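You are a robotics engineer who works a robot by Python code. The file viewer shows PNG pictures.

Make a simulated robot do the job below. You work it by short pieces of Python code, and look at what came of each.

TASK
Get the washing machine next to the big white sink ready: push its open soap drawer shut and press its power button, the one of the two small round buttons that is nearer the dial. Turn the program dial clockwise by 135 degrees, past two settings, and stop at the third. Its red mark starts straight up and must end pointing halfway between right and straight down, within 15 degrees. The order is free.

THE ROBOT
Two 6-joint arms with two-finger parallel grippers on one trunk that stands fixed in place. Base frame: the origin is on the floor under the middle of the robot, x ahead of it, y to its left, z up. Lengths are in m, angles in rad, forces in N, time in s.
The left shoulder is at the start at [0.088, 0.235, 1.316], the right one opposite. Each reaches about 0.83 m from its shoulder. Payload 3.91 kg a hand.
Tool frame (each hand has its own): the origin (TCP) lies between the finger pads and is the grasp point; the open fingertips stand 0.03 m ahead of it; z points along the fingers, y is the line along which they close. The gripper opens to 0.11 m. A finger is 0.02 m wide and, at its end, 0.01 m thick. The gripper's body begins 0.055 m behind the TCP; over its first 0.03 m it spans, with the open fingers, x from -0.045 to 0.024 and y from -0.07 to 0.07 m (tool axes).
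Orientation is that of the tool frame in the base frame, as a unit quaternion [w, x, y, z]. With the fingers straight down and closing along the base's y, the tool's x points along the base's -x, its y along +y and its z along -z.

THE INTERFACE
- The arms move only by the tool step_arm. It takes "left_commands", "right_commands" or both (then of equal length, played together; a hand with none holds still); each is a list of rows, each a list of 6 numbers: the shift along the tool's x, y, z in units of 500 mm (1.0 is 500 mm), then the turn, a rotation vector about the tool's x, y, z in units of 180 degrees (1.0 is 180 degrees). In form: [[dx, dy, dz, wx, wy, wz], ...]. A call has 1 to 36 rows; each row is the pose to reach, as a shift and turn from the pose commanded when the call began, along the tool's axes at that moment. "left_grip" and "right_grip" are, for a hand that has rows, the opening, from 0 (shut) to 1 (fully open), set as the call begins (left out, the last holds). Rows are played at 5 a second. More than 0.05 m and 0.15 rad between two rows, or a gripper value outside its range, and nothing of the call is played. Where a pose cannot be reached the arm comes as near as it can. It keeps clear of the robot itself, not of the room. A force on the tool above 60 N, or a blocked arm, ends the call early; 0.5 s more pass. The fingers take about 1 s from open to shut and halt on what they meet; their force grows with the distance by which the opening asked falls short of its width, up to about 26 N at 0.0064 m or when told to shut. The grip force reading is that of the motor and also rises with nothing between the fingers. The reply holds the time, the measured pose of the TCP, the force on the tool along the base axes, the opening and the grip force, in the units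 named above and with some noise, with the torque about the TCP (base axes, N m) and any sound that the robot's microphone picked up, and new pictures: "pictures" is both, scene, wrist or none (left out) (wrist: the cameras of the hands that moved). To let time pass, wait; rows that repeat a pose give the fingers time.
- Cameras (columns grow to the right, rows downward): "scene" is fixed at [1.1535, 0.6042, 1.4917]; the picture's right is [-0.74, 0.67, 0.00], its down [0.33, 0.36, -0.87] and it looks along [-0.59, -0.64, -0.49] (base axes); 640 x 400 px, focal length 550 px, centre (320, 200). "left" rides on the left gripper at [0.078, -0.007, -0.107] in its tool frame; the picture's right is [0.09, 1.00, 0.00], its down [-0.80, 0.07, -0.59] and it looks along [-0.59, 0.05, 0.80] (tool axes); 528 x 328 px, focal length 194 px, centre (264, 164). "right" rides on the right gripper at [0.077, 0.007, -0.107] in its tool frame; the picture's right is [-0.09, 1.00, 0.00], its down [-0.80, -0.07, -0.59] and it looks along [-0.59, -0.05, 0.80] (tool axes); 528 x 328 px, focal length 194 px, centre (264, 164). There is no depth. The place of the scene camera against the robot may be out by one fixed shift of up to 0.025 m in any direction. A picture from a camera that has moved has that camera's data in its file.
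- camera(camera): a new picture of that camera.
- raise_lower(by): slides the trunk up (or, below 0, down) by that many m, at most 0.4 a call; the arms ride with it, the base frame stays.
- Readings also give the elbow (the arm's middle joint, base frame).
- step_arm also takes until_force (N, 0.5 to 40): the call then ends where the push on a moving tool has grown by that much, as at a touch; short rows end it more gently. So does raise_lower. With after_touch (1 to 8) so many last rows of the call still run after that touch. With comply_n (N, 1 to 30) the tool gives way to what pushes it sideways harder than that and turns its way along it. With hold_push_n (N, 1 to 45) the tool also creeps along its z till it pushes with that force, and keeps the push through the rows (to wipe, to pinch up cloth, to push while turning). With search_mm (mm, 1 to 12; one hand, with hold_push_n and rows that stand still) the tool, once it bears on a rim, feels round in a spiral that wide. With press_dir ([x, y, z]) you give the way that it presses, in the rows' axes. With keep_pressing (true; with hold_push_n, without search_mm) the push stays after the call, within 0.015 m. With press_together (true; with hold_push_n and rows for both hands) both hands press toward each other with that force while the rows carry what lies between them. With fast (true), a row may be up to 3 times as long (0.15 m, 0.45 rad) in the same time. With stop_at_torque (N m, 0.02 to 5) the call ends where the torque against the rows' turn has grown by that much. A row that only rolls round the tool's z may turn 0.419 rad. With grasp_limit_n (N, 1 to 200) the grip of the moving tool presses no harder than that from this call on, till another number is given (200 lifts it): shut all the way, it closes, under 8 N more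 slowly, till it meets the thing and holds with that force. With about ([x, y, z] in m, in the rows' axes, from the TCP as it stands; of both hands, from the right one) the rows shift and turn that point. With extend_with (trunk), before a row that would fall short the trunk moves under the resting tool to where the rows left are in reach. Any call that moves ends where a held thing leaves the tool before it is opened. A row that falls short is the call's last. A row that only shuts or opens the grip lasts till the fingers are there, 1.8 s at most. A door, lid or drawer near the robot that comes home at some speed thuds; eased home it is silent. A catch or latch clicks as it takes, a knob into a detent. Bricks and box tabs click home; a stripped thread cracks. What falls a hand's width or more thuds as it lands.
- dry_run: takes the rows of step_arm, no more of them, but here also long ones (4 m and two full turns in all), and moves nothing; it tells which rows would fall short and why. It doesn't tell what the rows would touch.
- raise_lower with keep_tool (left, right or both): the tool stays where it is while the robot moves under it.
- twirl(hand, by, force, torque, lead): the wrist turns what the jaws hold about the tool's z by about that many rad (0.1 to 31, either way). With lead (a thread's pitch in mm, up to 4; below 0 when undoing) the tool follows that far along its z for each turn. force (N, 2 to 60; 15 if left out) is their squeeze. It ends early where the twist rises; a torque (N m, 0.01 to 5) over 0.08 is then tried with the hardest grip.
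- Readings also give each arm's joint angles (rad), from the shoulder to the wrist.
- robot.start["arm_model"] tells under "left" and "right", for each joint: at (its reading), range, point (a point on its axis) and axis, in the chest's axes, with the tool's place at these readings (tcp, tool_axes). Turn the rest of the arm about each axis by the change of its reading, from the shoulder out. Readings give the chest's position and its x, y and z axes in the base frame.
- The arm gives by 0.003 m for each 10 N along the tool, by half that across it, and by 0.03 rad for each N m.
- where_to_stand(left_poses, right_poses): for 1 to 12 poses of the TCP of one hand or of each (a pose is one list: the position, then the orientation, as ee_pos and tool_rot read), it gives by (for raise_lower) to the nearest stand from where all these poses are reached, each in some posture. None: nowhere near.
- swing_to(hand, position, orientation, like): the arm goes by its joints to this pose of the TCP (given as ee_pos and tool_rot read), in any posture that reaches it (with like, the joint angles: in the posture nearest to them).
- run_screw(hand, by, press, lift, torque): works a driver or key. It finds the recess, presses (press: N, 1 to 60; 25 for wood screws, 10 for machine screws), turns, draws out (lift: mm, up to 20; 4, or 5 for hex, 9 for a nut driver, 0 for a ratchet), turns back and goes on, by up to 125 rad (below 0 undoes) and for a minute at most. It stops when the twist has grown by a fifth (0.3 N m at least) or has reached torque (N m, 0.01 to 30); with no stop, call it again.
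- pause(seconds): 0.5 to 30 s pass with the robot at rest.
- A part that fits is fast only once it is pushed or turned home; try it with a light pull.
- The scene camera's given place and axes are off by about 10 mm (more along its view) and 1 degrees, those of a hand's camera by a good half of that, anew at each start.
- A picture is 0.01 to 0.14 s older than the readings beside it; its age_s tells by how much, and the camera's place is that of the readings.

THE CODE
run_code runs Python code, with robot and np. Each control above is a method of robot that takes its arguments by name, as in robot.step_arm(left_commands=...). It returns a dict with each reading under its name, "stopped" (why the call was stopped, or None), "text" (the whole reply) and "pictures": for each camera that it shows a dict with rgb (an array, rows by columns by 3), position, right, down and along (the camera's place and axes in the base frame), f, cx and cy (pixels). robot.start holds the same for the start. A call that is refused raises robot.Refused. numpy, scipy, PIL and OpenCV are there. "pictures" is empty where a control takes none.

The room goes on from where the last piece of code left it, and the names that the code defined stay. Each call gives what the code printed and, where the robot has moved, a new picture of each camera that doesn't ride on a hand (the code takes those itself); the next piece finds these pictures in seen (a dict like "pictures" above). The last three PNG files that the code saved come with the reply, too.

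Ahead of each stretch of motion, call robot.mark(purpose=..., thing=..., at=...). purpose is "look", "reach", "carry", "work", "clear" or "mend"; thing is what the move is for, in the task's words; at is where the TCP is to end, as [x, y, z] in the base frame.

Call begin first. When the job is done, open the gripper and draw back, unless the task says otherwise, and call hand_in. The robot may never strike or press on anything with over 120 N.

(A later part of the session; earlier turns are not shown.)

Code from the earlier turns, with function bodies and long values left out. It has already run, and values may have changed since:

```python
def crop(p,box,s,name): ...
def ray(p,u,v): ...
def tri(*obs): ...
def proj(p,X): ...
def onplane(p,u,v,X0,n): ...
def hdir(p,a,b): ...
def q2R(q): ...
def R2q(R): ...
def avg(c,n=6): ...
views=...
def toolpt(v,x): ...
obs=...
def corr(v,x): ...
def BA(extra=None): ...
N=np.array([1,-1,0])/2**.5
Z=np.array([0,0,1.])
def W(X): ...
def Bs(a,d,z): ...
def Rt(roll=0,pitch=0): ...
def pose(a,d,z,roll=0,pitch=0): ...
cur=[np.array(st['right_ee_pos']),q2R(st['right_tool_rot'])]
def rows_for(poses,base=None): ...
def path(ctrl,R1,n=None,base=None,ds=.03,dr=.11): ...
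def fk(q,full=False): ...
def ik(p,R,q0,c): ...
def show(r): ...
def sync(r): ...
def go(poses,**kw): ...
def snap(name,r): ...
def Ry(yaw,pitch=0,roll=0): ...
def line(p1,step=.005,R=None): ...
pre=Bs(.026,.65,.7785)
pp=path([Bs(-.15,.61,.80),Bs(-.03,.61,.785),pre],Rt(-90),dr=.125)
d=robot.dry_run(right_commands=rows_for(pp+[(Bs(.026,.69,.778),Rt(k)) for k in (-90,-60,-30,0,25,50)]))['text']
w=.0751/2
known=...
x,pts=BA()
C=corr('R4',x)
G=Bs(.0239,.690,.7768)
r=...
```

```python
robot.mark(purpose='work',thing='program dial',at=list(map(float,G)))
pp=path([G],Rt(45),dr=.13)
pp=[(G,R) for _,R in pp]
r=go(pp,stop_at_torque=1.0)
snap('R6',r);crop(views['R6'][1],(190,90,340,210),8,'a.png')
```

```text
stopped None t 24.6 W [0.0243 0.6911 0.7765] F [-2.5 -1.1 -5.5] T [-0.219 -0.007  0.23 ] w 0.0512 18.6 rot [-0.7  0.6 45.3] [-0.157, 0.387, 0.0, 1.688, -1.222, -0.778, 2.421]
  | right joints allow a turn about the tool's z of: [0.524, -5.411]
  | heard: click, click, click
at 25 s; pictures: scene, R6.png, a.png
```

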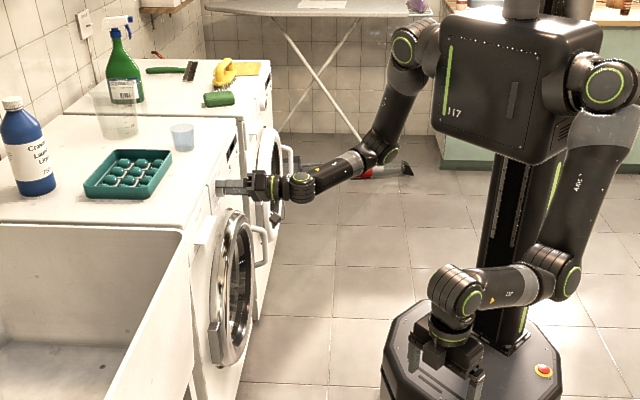

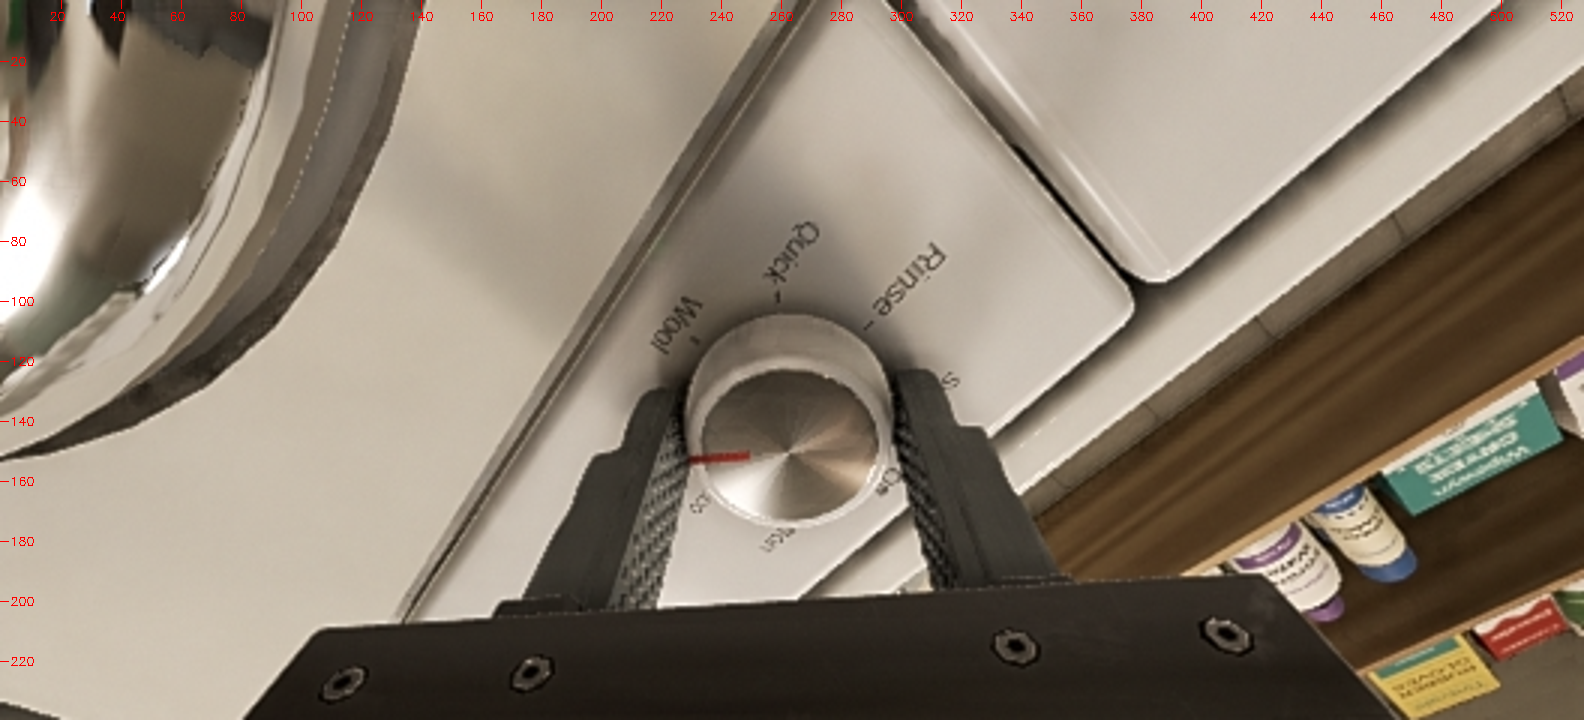

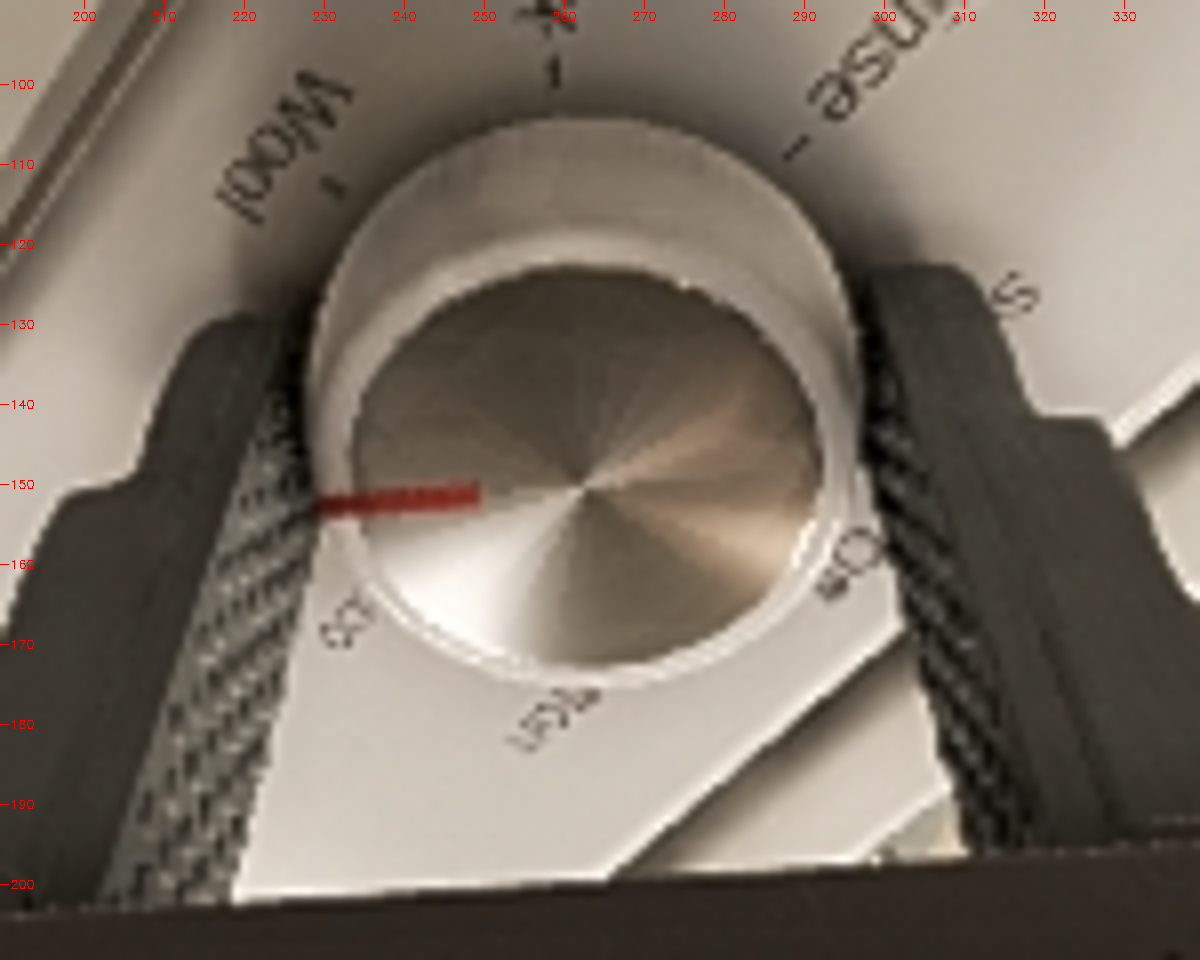

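```python
back=Bs(.0239,.655,.7768)
robot.mark(purpose='clear',thing='program dial',at=list(map(float,back)))
r=go([(G,Rt(45))],right_grip=.66)
if r['right_gripper_width']>.065:
    r=go(path([back],Rt(45),n=3));snap('R7',r)
    Rb=Rt(45,15);tip=np.array([-.0075,.0065,.03]);btn=Bs(.180,.721,.7576)
    preb=btn-Rb@tip-.05*Rb[:,2]
    pp=path([Bs(.07,.625,.777),preb],Rb,ds=.022)
    d=robot.dry_run(right_commands=rows_for(pp+[(btn-Rb@tip+.008*N,Rb)]))['text'];print(d)
    if 'every row' in d and r['stopped'] is None:
        robot.mark(purpose='reach',thing='power button',at=list(map(float,preb)))
        r=go(pp,right_grip=0);snap('R8',r);print(W(preb))
        crop(views['R8'][1],(190,70,340,190),8,'a.png')
```

```text
stopped None t 26.4 W [0.0251 0.6905 0.7752] F [-0.8  0.3 -0.3] T [-0.042 -0.014  0.01 ] w 0.0724 0.0 rot [ 0.1 -0.1 45.1] [-0.15, 0.379, 0.0, 1.67, -1.251, -0.789, 2.438]
  | right joints allow a turn about the tool's z of: [0.524, -5.411]
stopped None t 27.3 W [0.0247 0.6554 0.7784] F [ 0.4 -0.2 -0.5] T [ 0.014 -0.042  0.   ] w 0.0724 0.0 rot [ 0.1 -0.1 45.1] [-0.22, 0.311, 0.0, 1.765, -1.295, -0.792, 2.403]
  | right joints allow a turn about the tool's z of: [0.524, -5.411]
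every row is in reach
stopped None t 29.8 W [0.1796 0.6426 0.7698] F [-0.3 -0.6  0.2] T [ 0.007 -0.007  0.01 ] w 0.0 19.1 rot [-0.1 15.1 45. ] [-0.572, 0.761, 0.0, 1.918, -0.782, -0.848, 2.527]
  | right joints allow a turn about the tool's z of: [0.349, -5.411]
[0.1793 0.6412 0.7687]
at 30 s; pictures: scene, R7.png, R8.png, a.png
```

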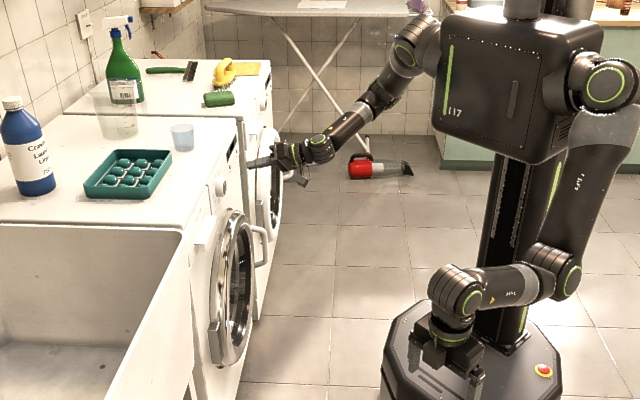

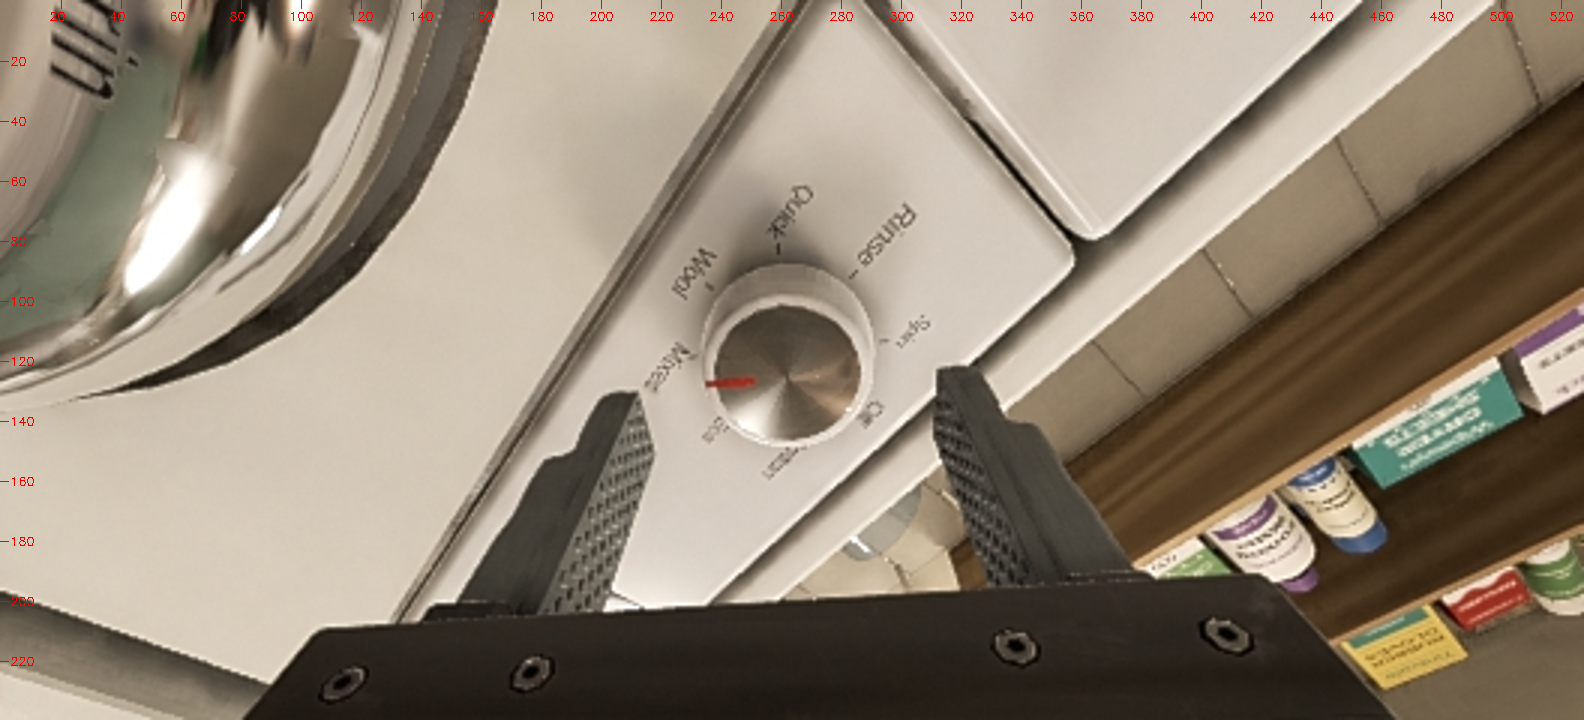

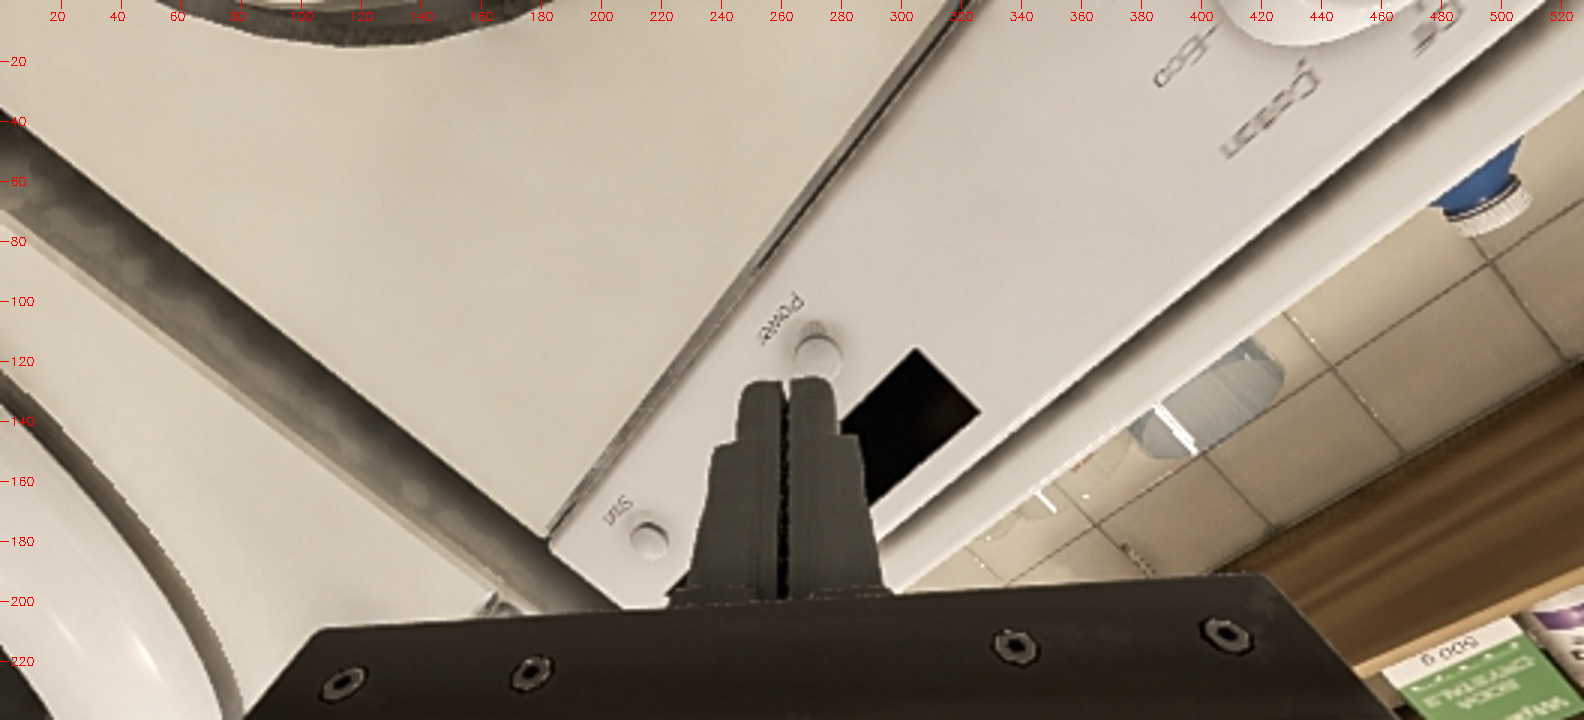

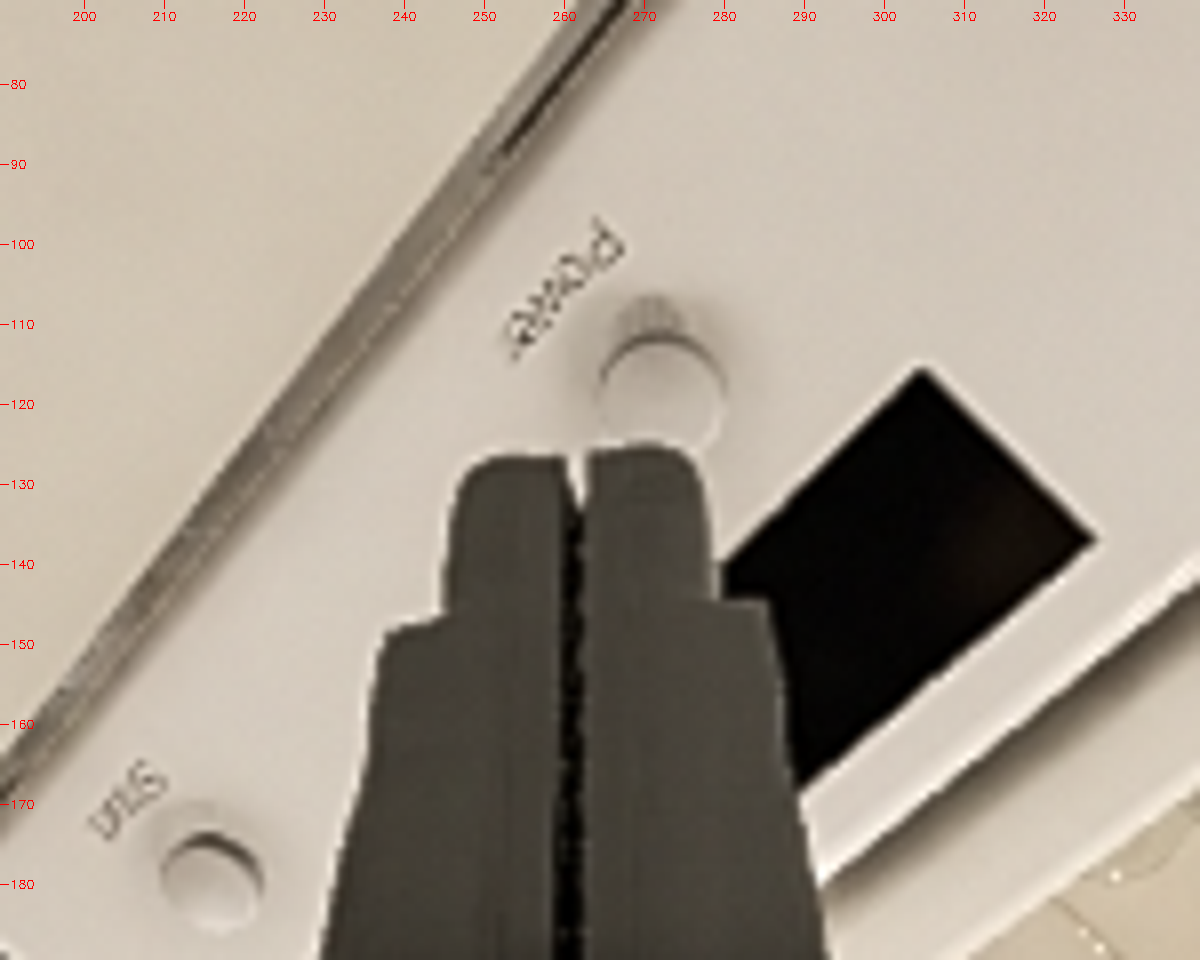

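```python
obs['pow'].append(('R8',272.3,119.8));obs['start'].append(('R8',215.7,180.5));obs['LL'].append(('R8',304.7,115.2));obs['UL'].append(('R8',326.7,136.8))
obs['dial']+=[('R6',262.3,150.3),('R7',262.5,125.8)]
obs['tWool'].append(('R6',231.3,112.8));obs['tRinse'].append(('R6',289,108))
x,pts=BA()
C=corr('R7',x)
a=C['rgb'].astype(int);m=(a[...,0]-a[...,1]>70);m[:110]=0;m[140:]=0;m[:,:225]=0;m[:,260:]=0
vv,uu=np.nonzero(m);e=W(onplane(C,uu.mean(),vv.mean(),pts['dial'],N)-onplane(C,262.5,125.8,pts['dial'],N))
print('mark angle cw from up',np.degrees(np.arctan2(e[0],e[2])))
```

```text
cost 45.62530410093322 101 max 2.194844100932052 21
[[ 0.0055  0.0011  0.027  -0.0223 -0.0074  0.0022]
 [ 0.0014  0.0005  0.0078 -0.0095  0.0002 -0.0008]
 [ 0.0031  0.0052  0.0127 -0.0013 -0.0124 -0.0128]] 44.93543722486229
dial [ 0.4798 -0.5146  0.7766] W [0.0246 0.7031 0.7766] [0.0005 0.0007 0.0004]
UL [ 0.4019 -0.6209  0.8111] W [0.1548 0.7233 0.8111] [0.0006 0.0008 0.0005]
LL [ 0.4022 -0.621   0.7802] W [0.1548 0.7235 0.7802] [0.0006 0.0008 0.0005]
UR [ 0.297  -0.7317  0.8069] W [0.3074 0.7274 0.8069] [0.0009 0.0036 0.0029]
LR [ 0.2968 -0.7272  0.7794] W [0.3044 0.7241 0.7794] [0.0009 0.0035 0.0031]
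pow [ 0.3825 -0.636   0.76  ] W [0.1793 0.7202 0.76  ] [0.0008 0.0012 0.0006]
start [ 0.3083 -0.7102  0.7603] W [0.2842 0.7202 0.7603] [0.0007 0.0015 0.0009]
leg1 [ 0.7612 -0.2964  0.0005] W [-0.3286  0.7479  0.0005] [0.0046 0.0034 0.0065]
leg2 [1.1159 0.0532 0.0036] W [-0.8267  0.7514  0.0036] [0.0074 0.0051 0.007 ]
lipUR [ 0.524  -0.3815  0.7671] W [-0.1007  0.6403  0.7671] [0.0008 0.0013 0.0006]
lipLR [ 0.5241 -0.3824  0.7436] W [-0.1002  0.6409  0.7436] [0.001  0.0016 0.0005]
lipUL [ 0.6083 -0.2968  0.7671] W [-0.2202  0.64    0.7671] [0.0021 0.001  0.0007]
drUL [ 0.6584 -0.285   0.824 ] W [-0.264   0.6671  0.824 ] [0.0023 0.0009 0.0012]
drUR [ 0.5107 -0.4335  0.8223] W [-0.0546  0.6677  0.8223] [0.0009 0.0022 0.0011]
tWool [ 0.4945 -0.529   0.7472] W [0.0244 0.7237 0.7472] [0.0004 0.0007 0.0003]
tOff [ 0.4939 -0.5285  0.8058] W [0.0245 0.7229 0.8058] [0.001  0.001  0.0006]
tRinse [ 0.5156 -0.5101  0.7772] W [-0.0039  0.7252  0.7772] [0.0005 0.0012 0.0005]
redIn [ 0.4798 -0.5141  0.7859] W [0.0242 0.7028 0.7859] [0.0004 0.0007 0.0004]
redOut [ 0.4802 -0.5144  0.7998] W [0.0242 0.7033 0.7998] [0.0004 0.0007 0.0004]
mark angle cw from up 135.3543830492593
at 30 s; pictures: none, as the robot has not moved
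```

```python
btn=Bs(.179,.7192,.7595);T=btn-Rb@tip
robot.mark(purpose='work',thing='power button',at=list(map(float,T)))
r=go(path([T-.010*N],Rb,n=4))
if r['stopped'] is None:
    ks=[-.006,-.003]+list(np.arange(-.0015,.0101,.0015))
    pp=[(T+k*N,Rb) for k in ks]+[(T-.012*N,Rb),(T-.03*N+.004*Z,Rb),(T-.044*N+.008*Z,Rb)]
    r=go(pp,until_force=9,after_touch=3);sync(r);snap('R9',r)
    crop(views['R9'][1],(190,70,340,210),7,'a.png')
    crop(robot.camera(camera='scene')['pictures']['scene'],(170,110,310,280),6,'b.png')
```

```text
stopped None t 31.0 W [0.1793 0.68   0.7603] F [-0.1  0.1 -1. ] T [ 0.007 -0.007 -0.01 ] w 0.0 19.9 rot [-0.1 15.1 45.1] [-0.485, 0.784, 0.0, 1.794, -0.757, -0.791, 2.539]
  | right joints allow a turn about the tool's z of: [0.349, -5.411]
stopped None t 34.5 W [0.1809 0.6375 0.7661] F [0.4 0.4 0.5] T [-0.057 -0.014  0.   ] w 0.0 20.3 rot [-0.2 15.1 45. ] [-0.579, 0.745, 0.0, 1.92, -0.799, -0.845, 2.531]
  | right joints allow a turn about the tool's z of: [0.349, -5.411]
  | a touch in row 10; it went on from row 11
  | heard: click
at 34 s; pictures: scene, R9.png, a.png, b.png
```

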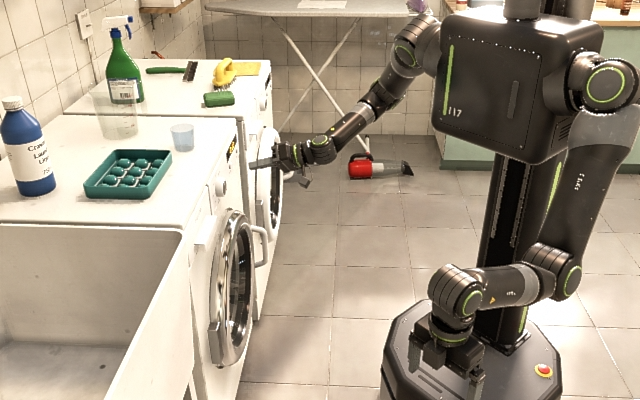

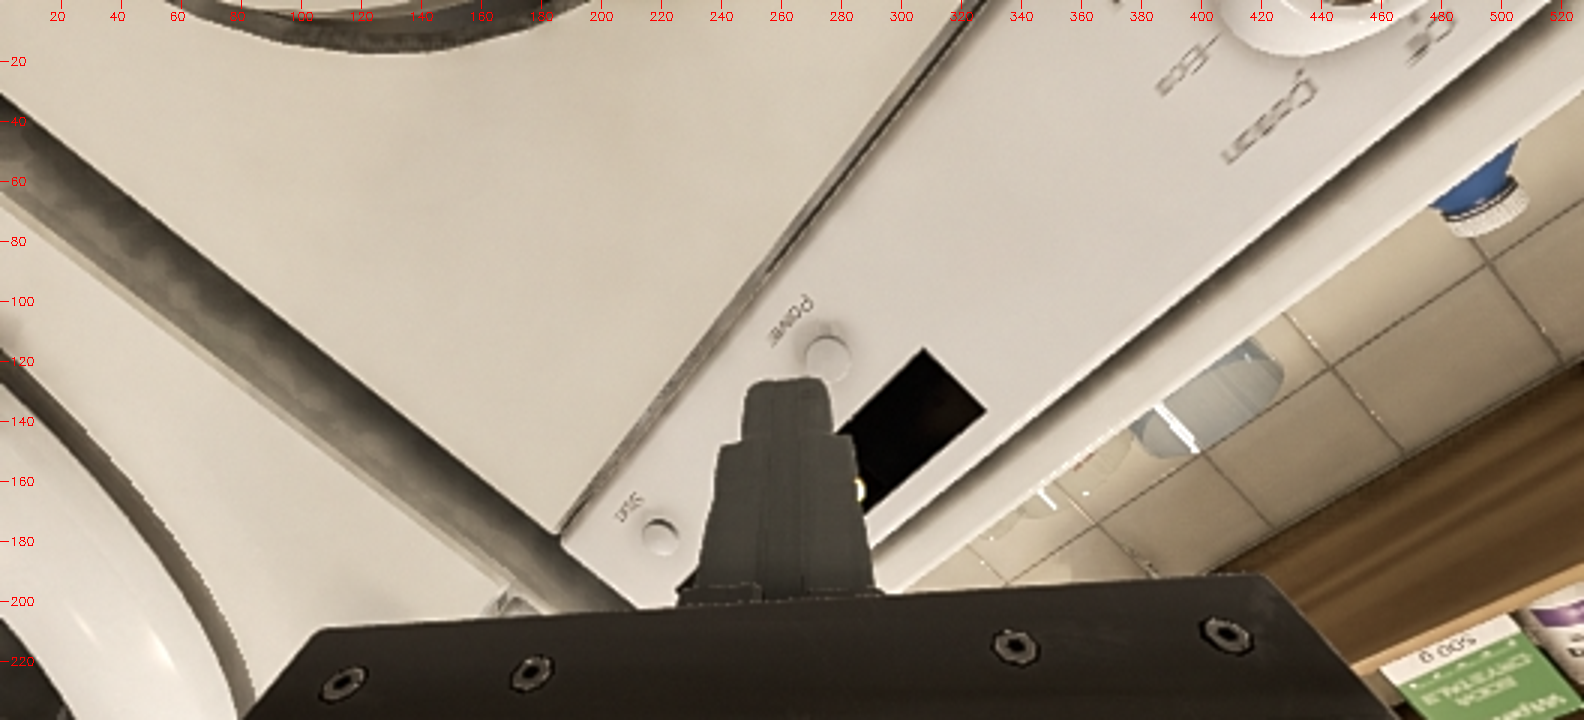

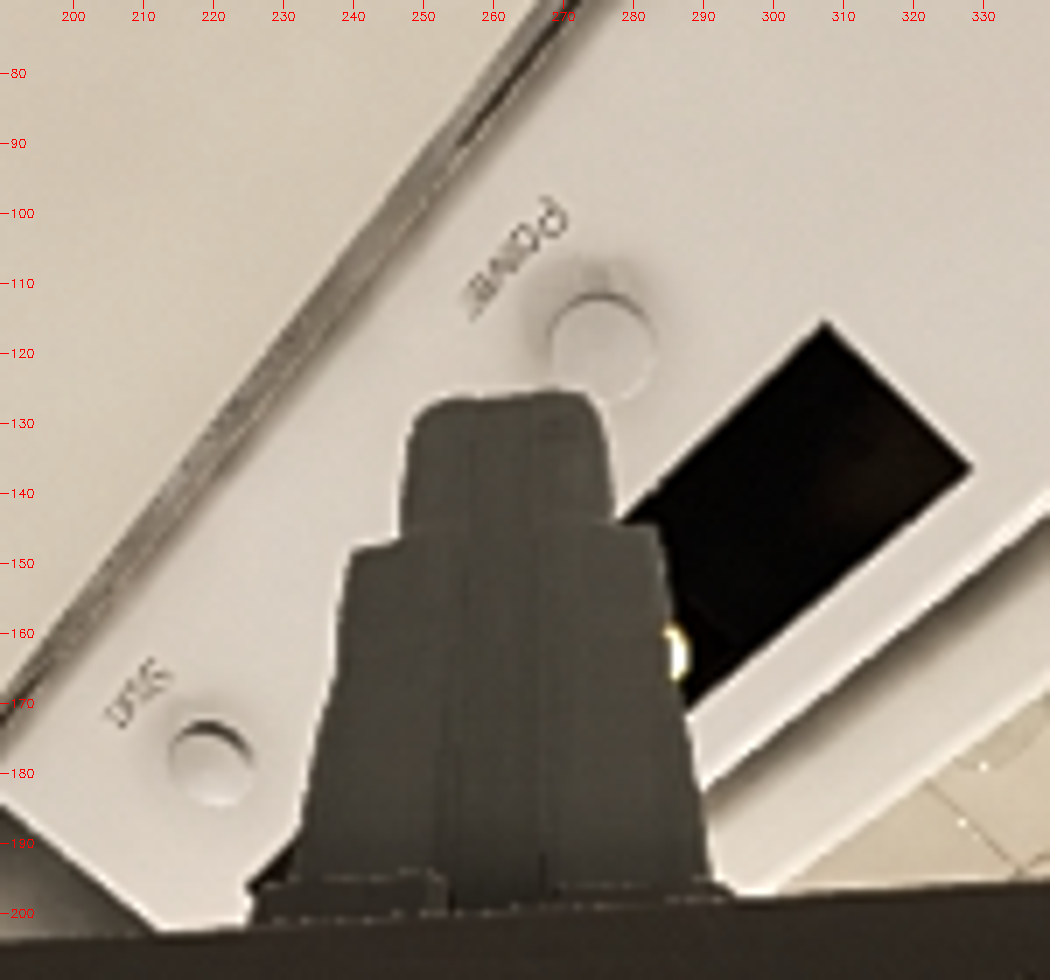

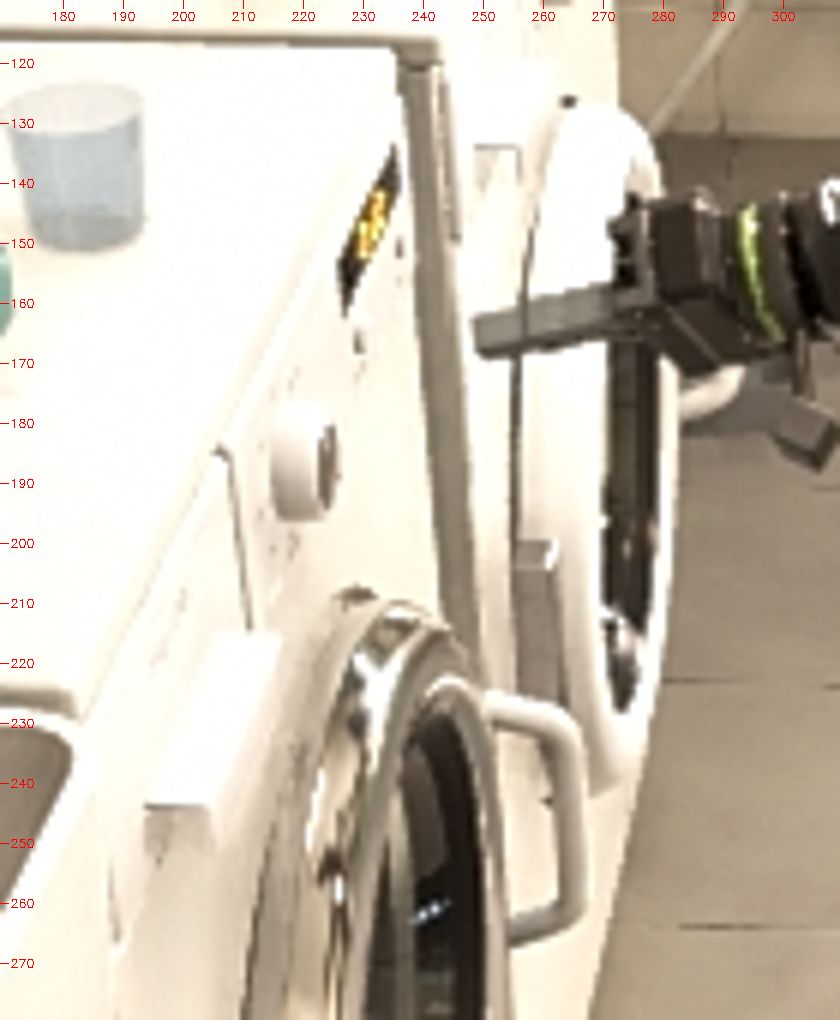

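```python
E=Bs(.16,.565,.79)
pp=path([E],Rb,ds=.02)
d=robot.dry_run(right_commands=rows_for(pp))['text'];print(d)
if 'every row' in d:
    robot.mark(purpose='clear',thing='power button',at=list(map(float,E)))
    r=go(pp,right_grip=1);snap('R10',r)
    crop(views['R10'][1],(200,0,440,170),5,'a.png')
```

```text
every row is in reach
stopped None t 36.1 W [0.161  0.5658 0.7908] F [ 0.4  0.  -0.4] T [ 0.014 -0.014  0.   ] w 0.1096 0.1 rot [ 0.  15.  45.2] [-0.689, 0.595, 0.0, 2.149, -0.864, -0.913, 2.386]
  | right joints allow a turn about the tool's z of: [0.524, -5.236]
at 36 s; pictures: scene, R10.png, a.png
```

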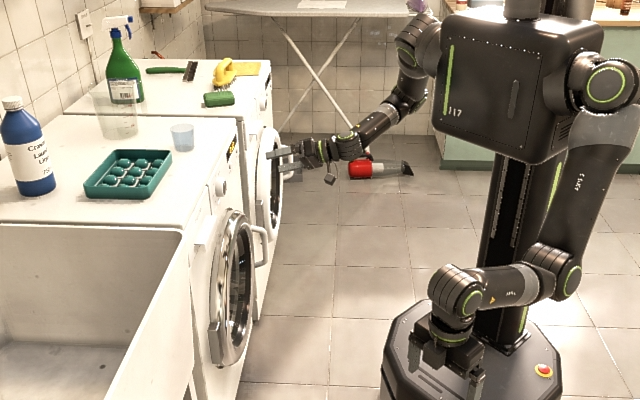

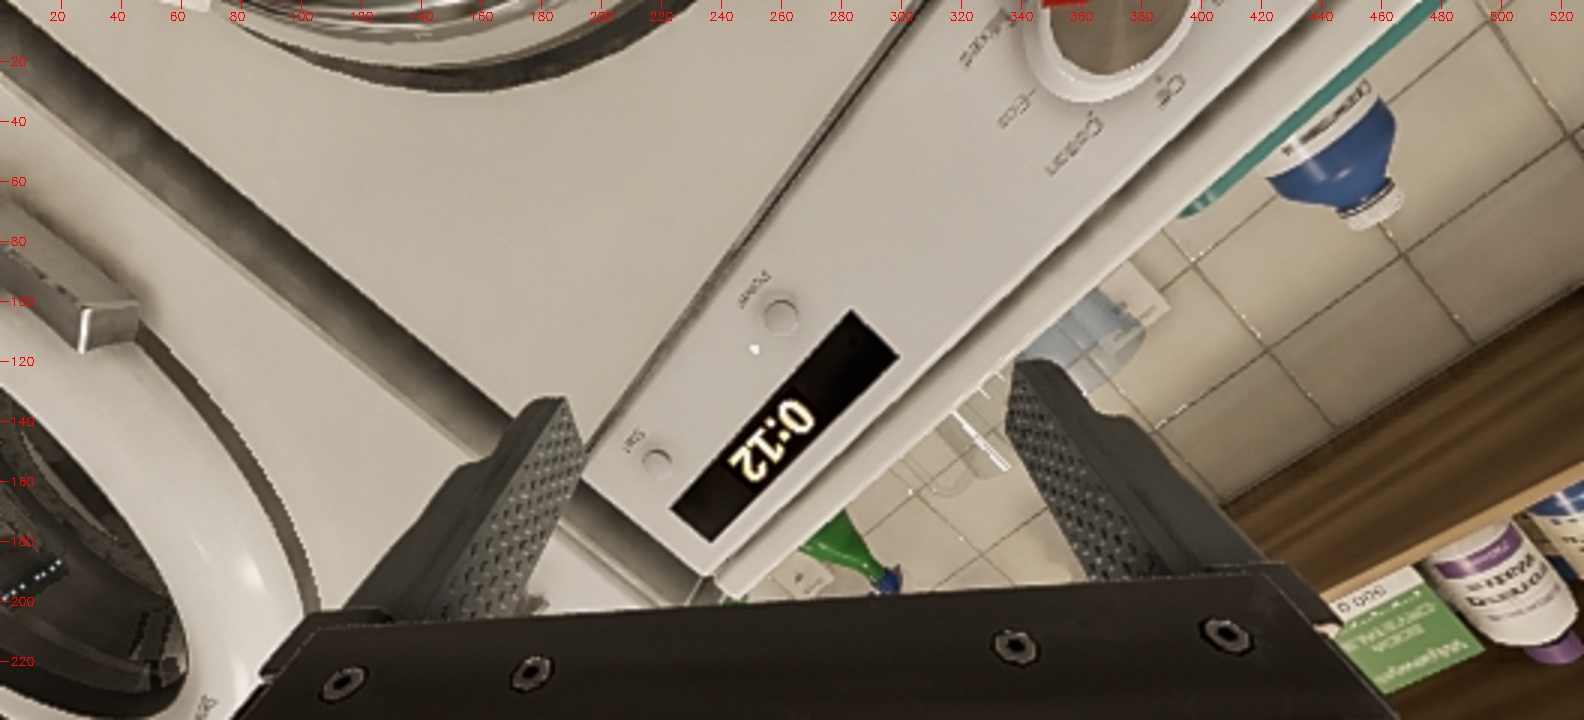

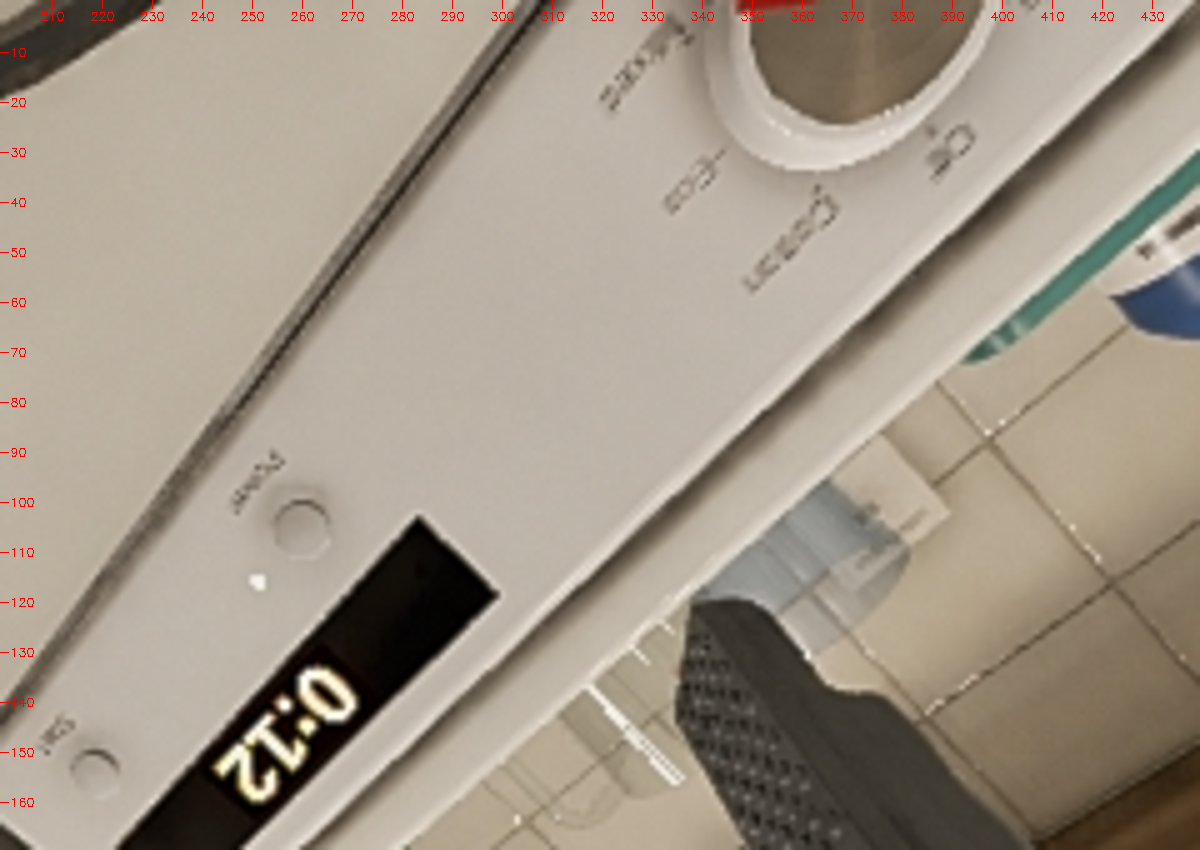

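Request:
hand_in()

```text
Handed in.
```

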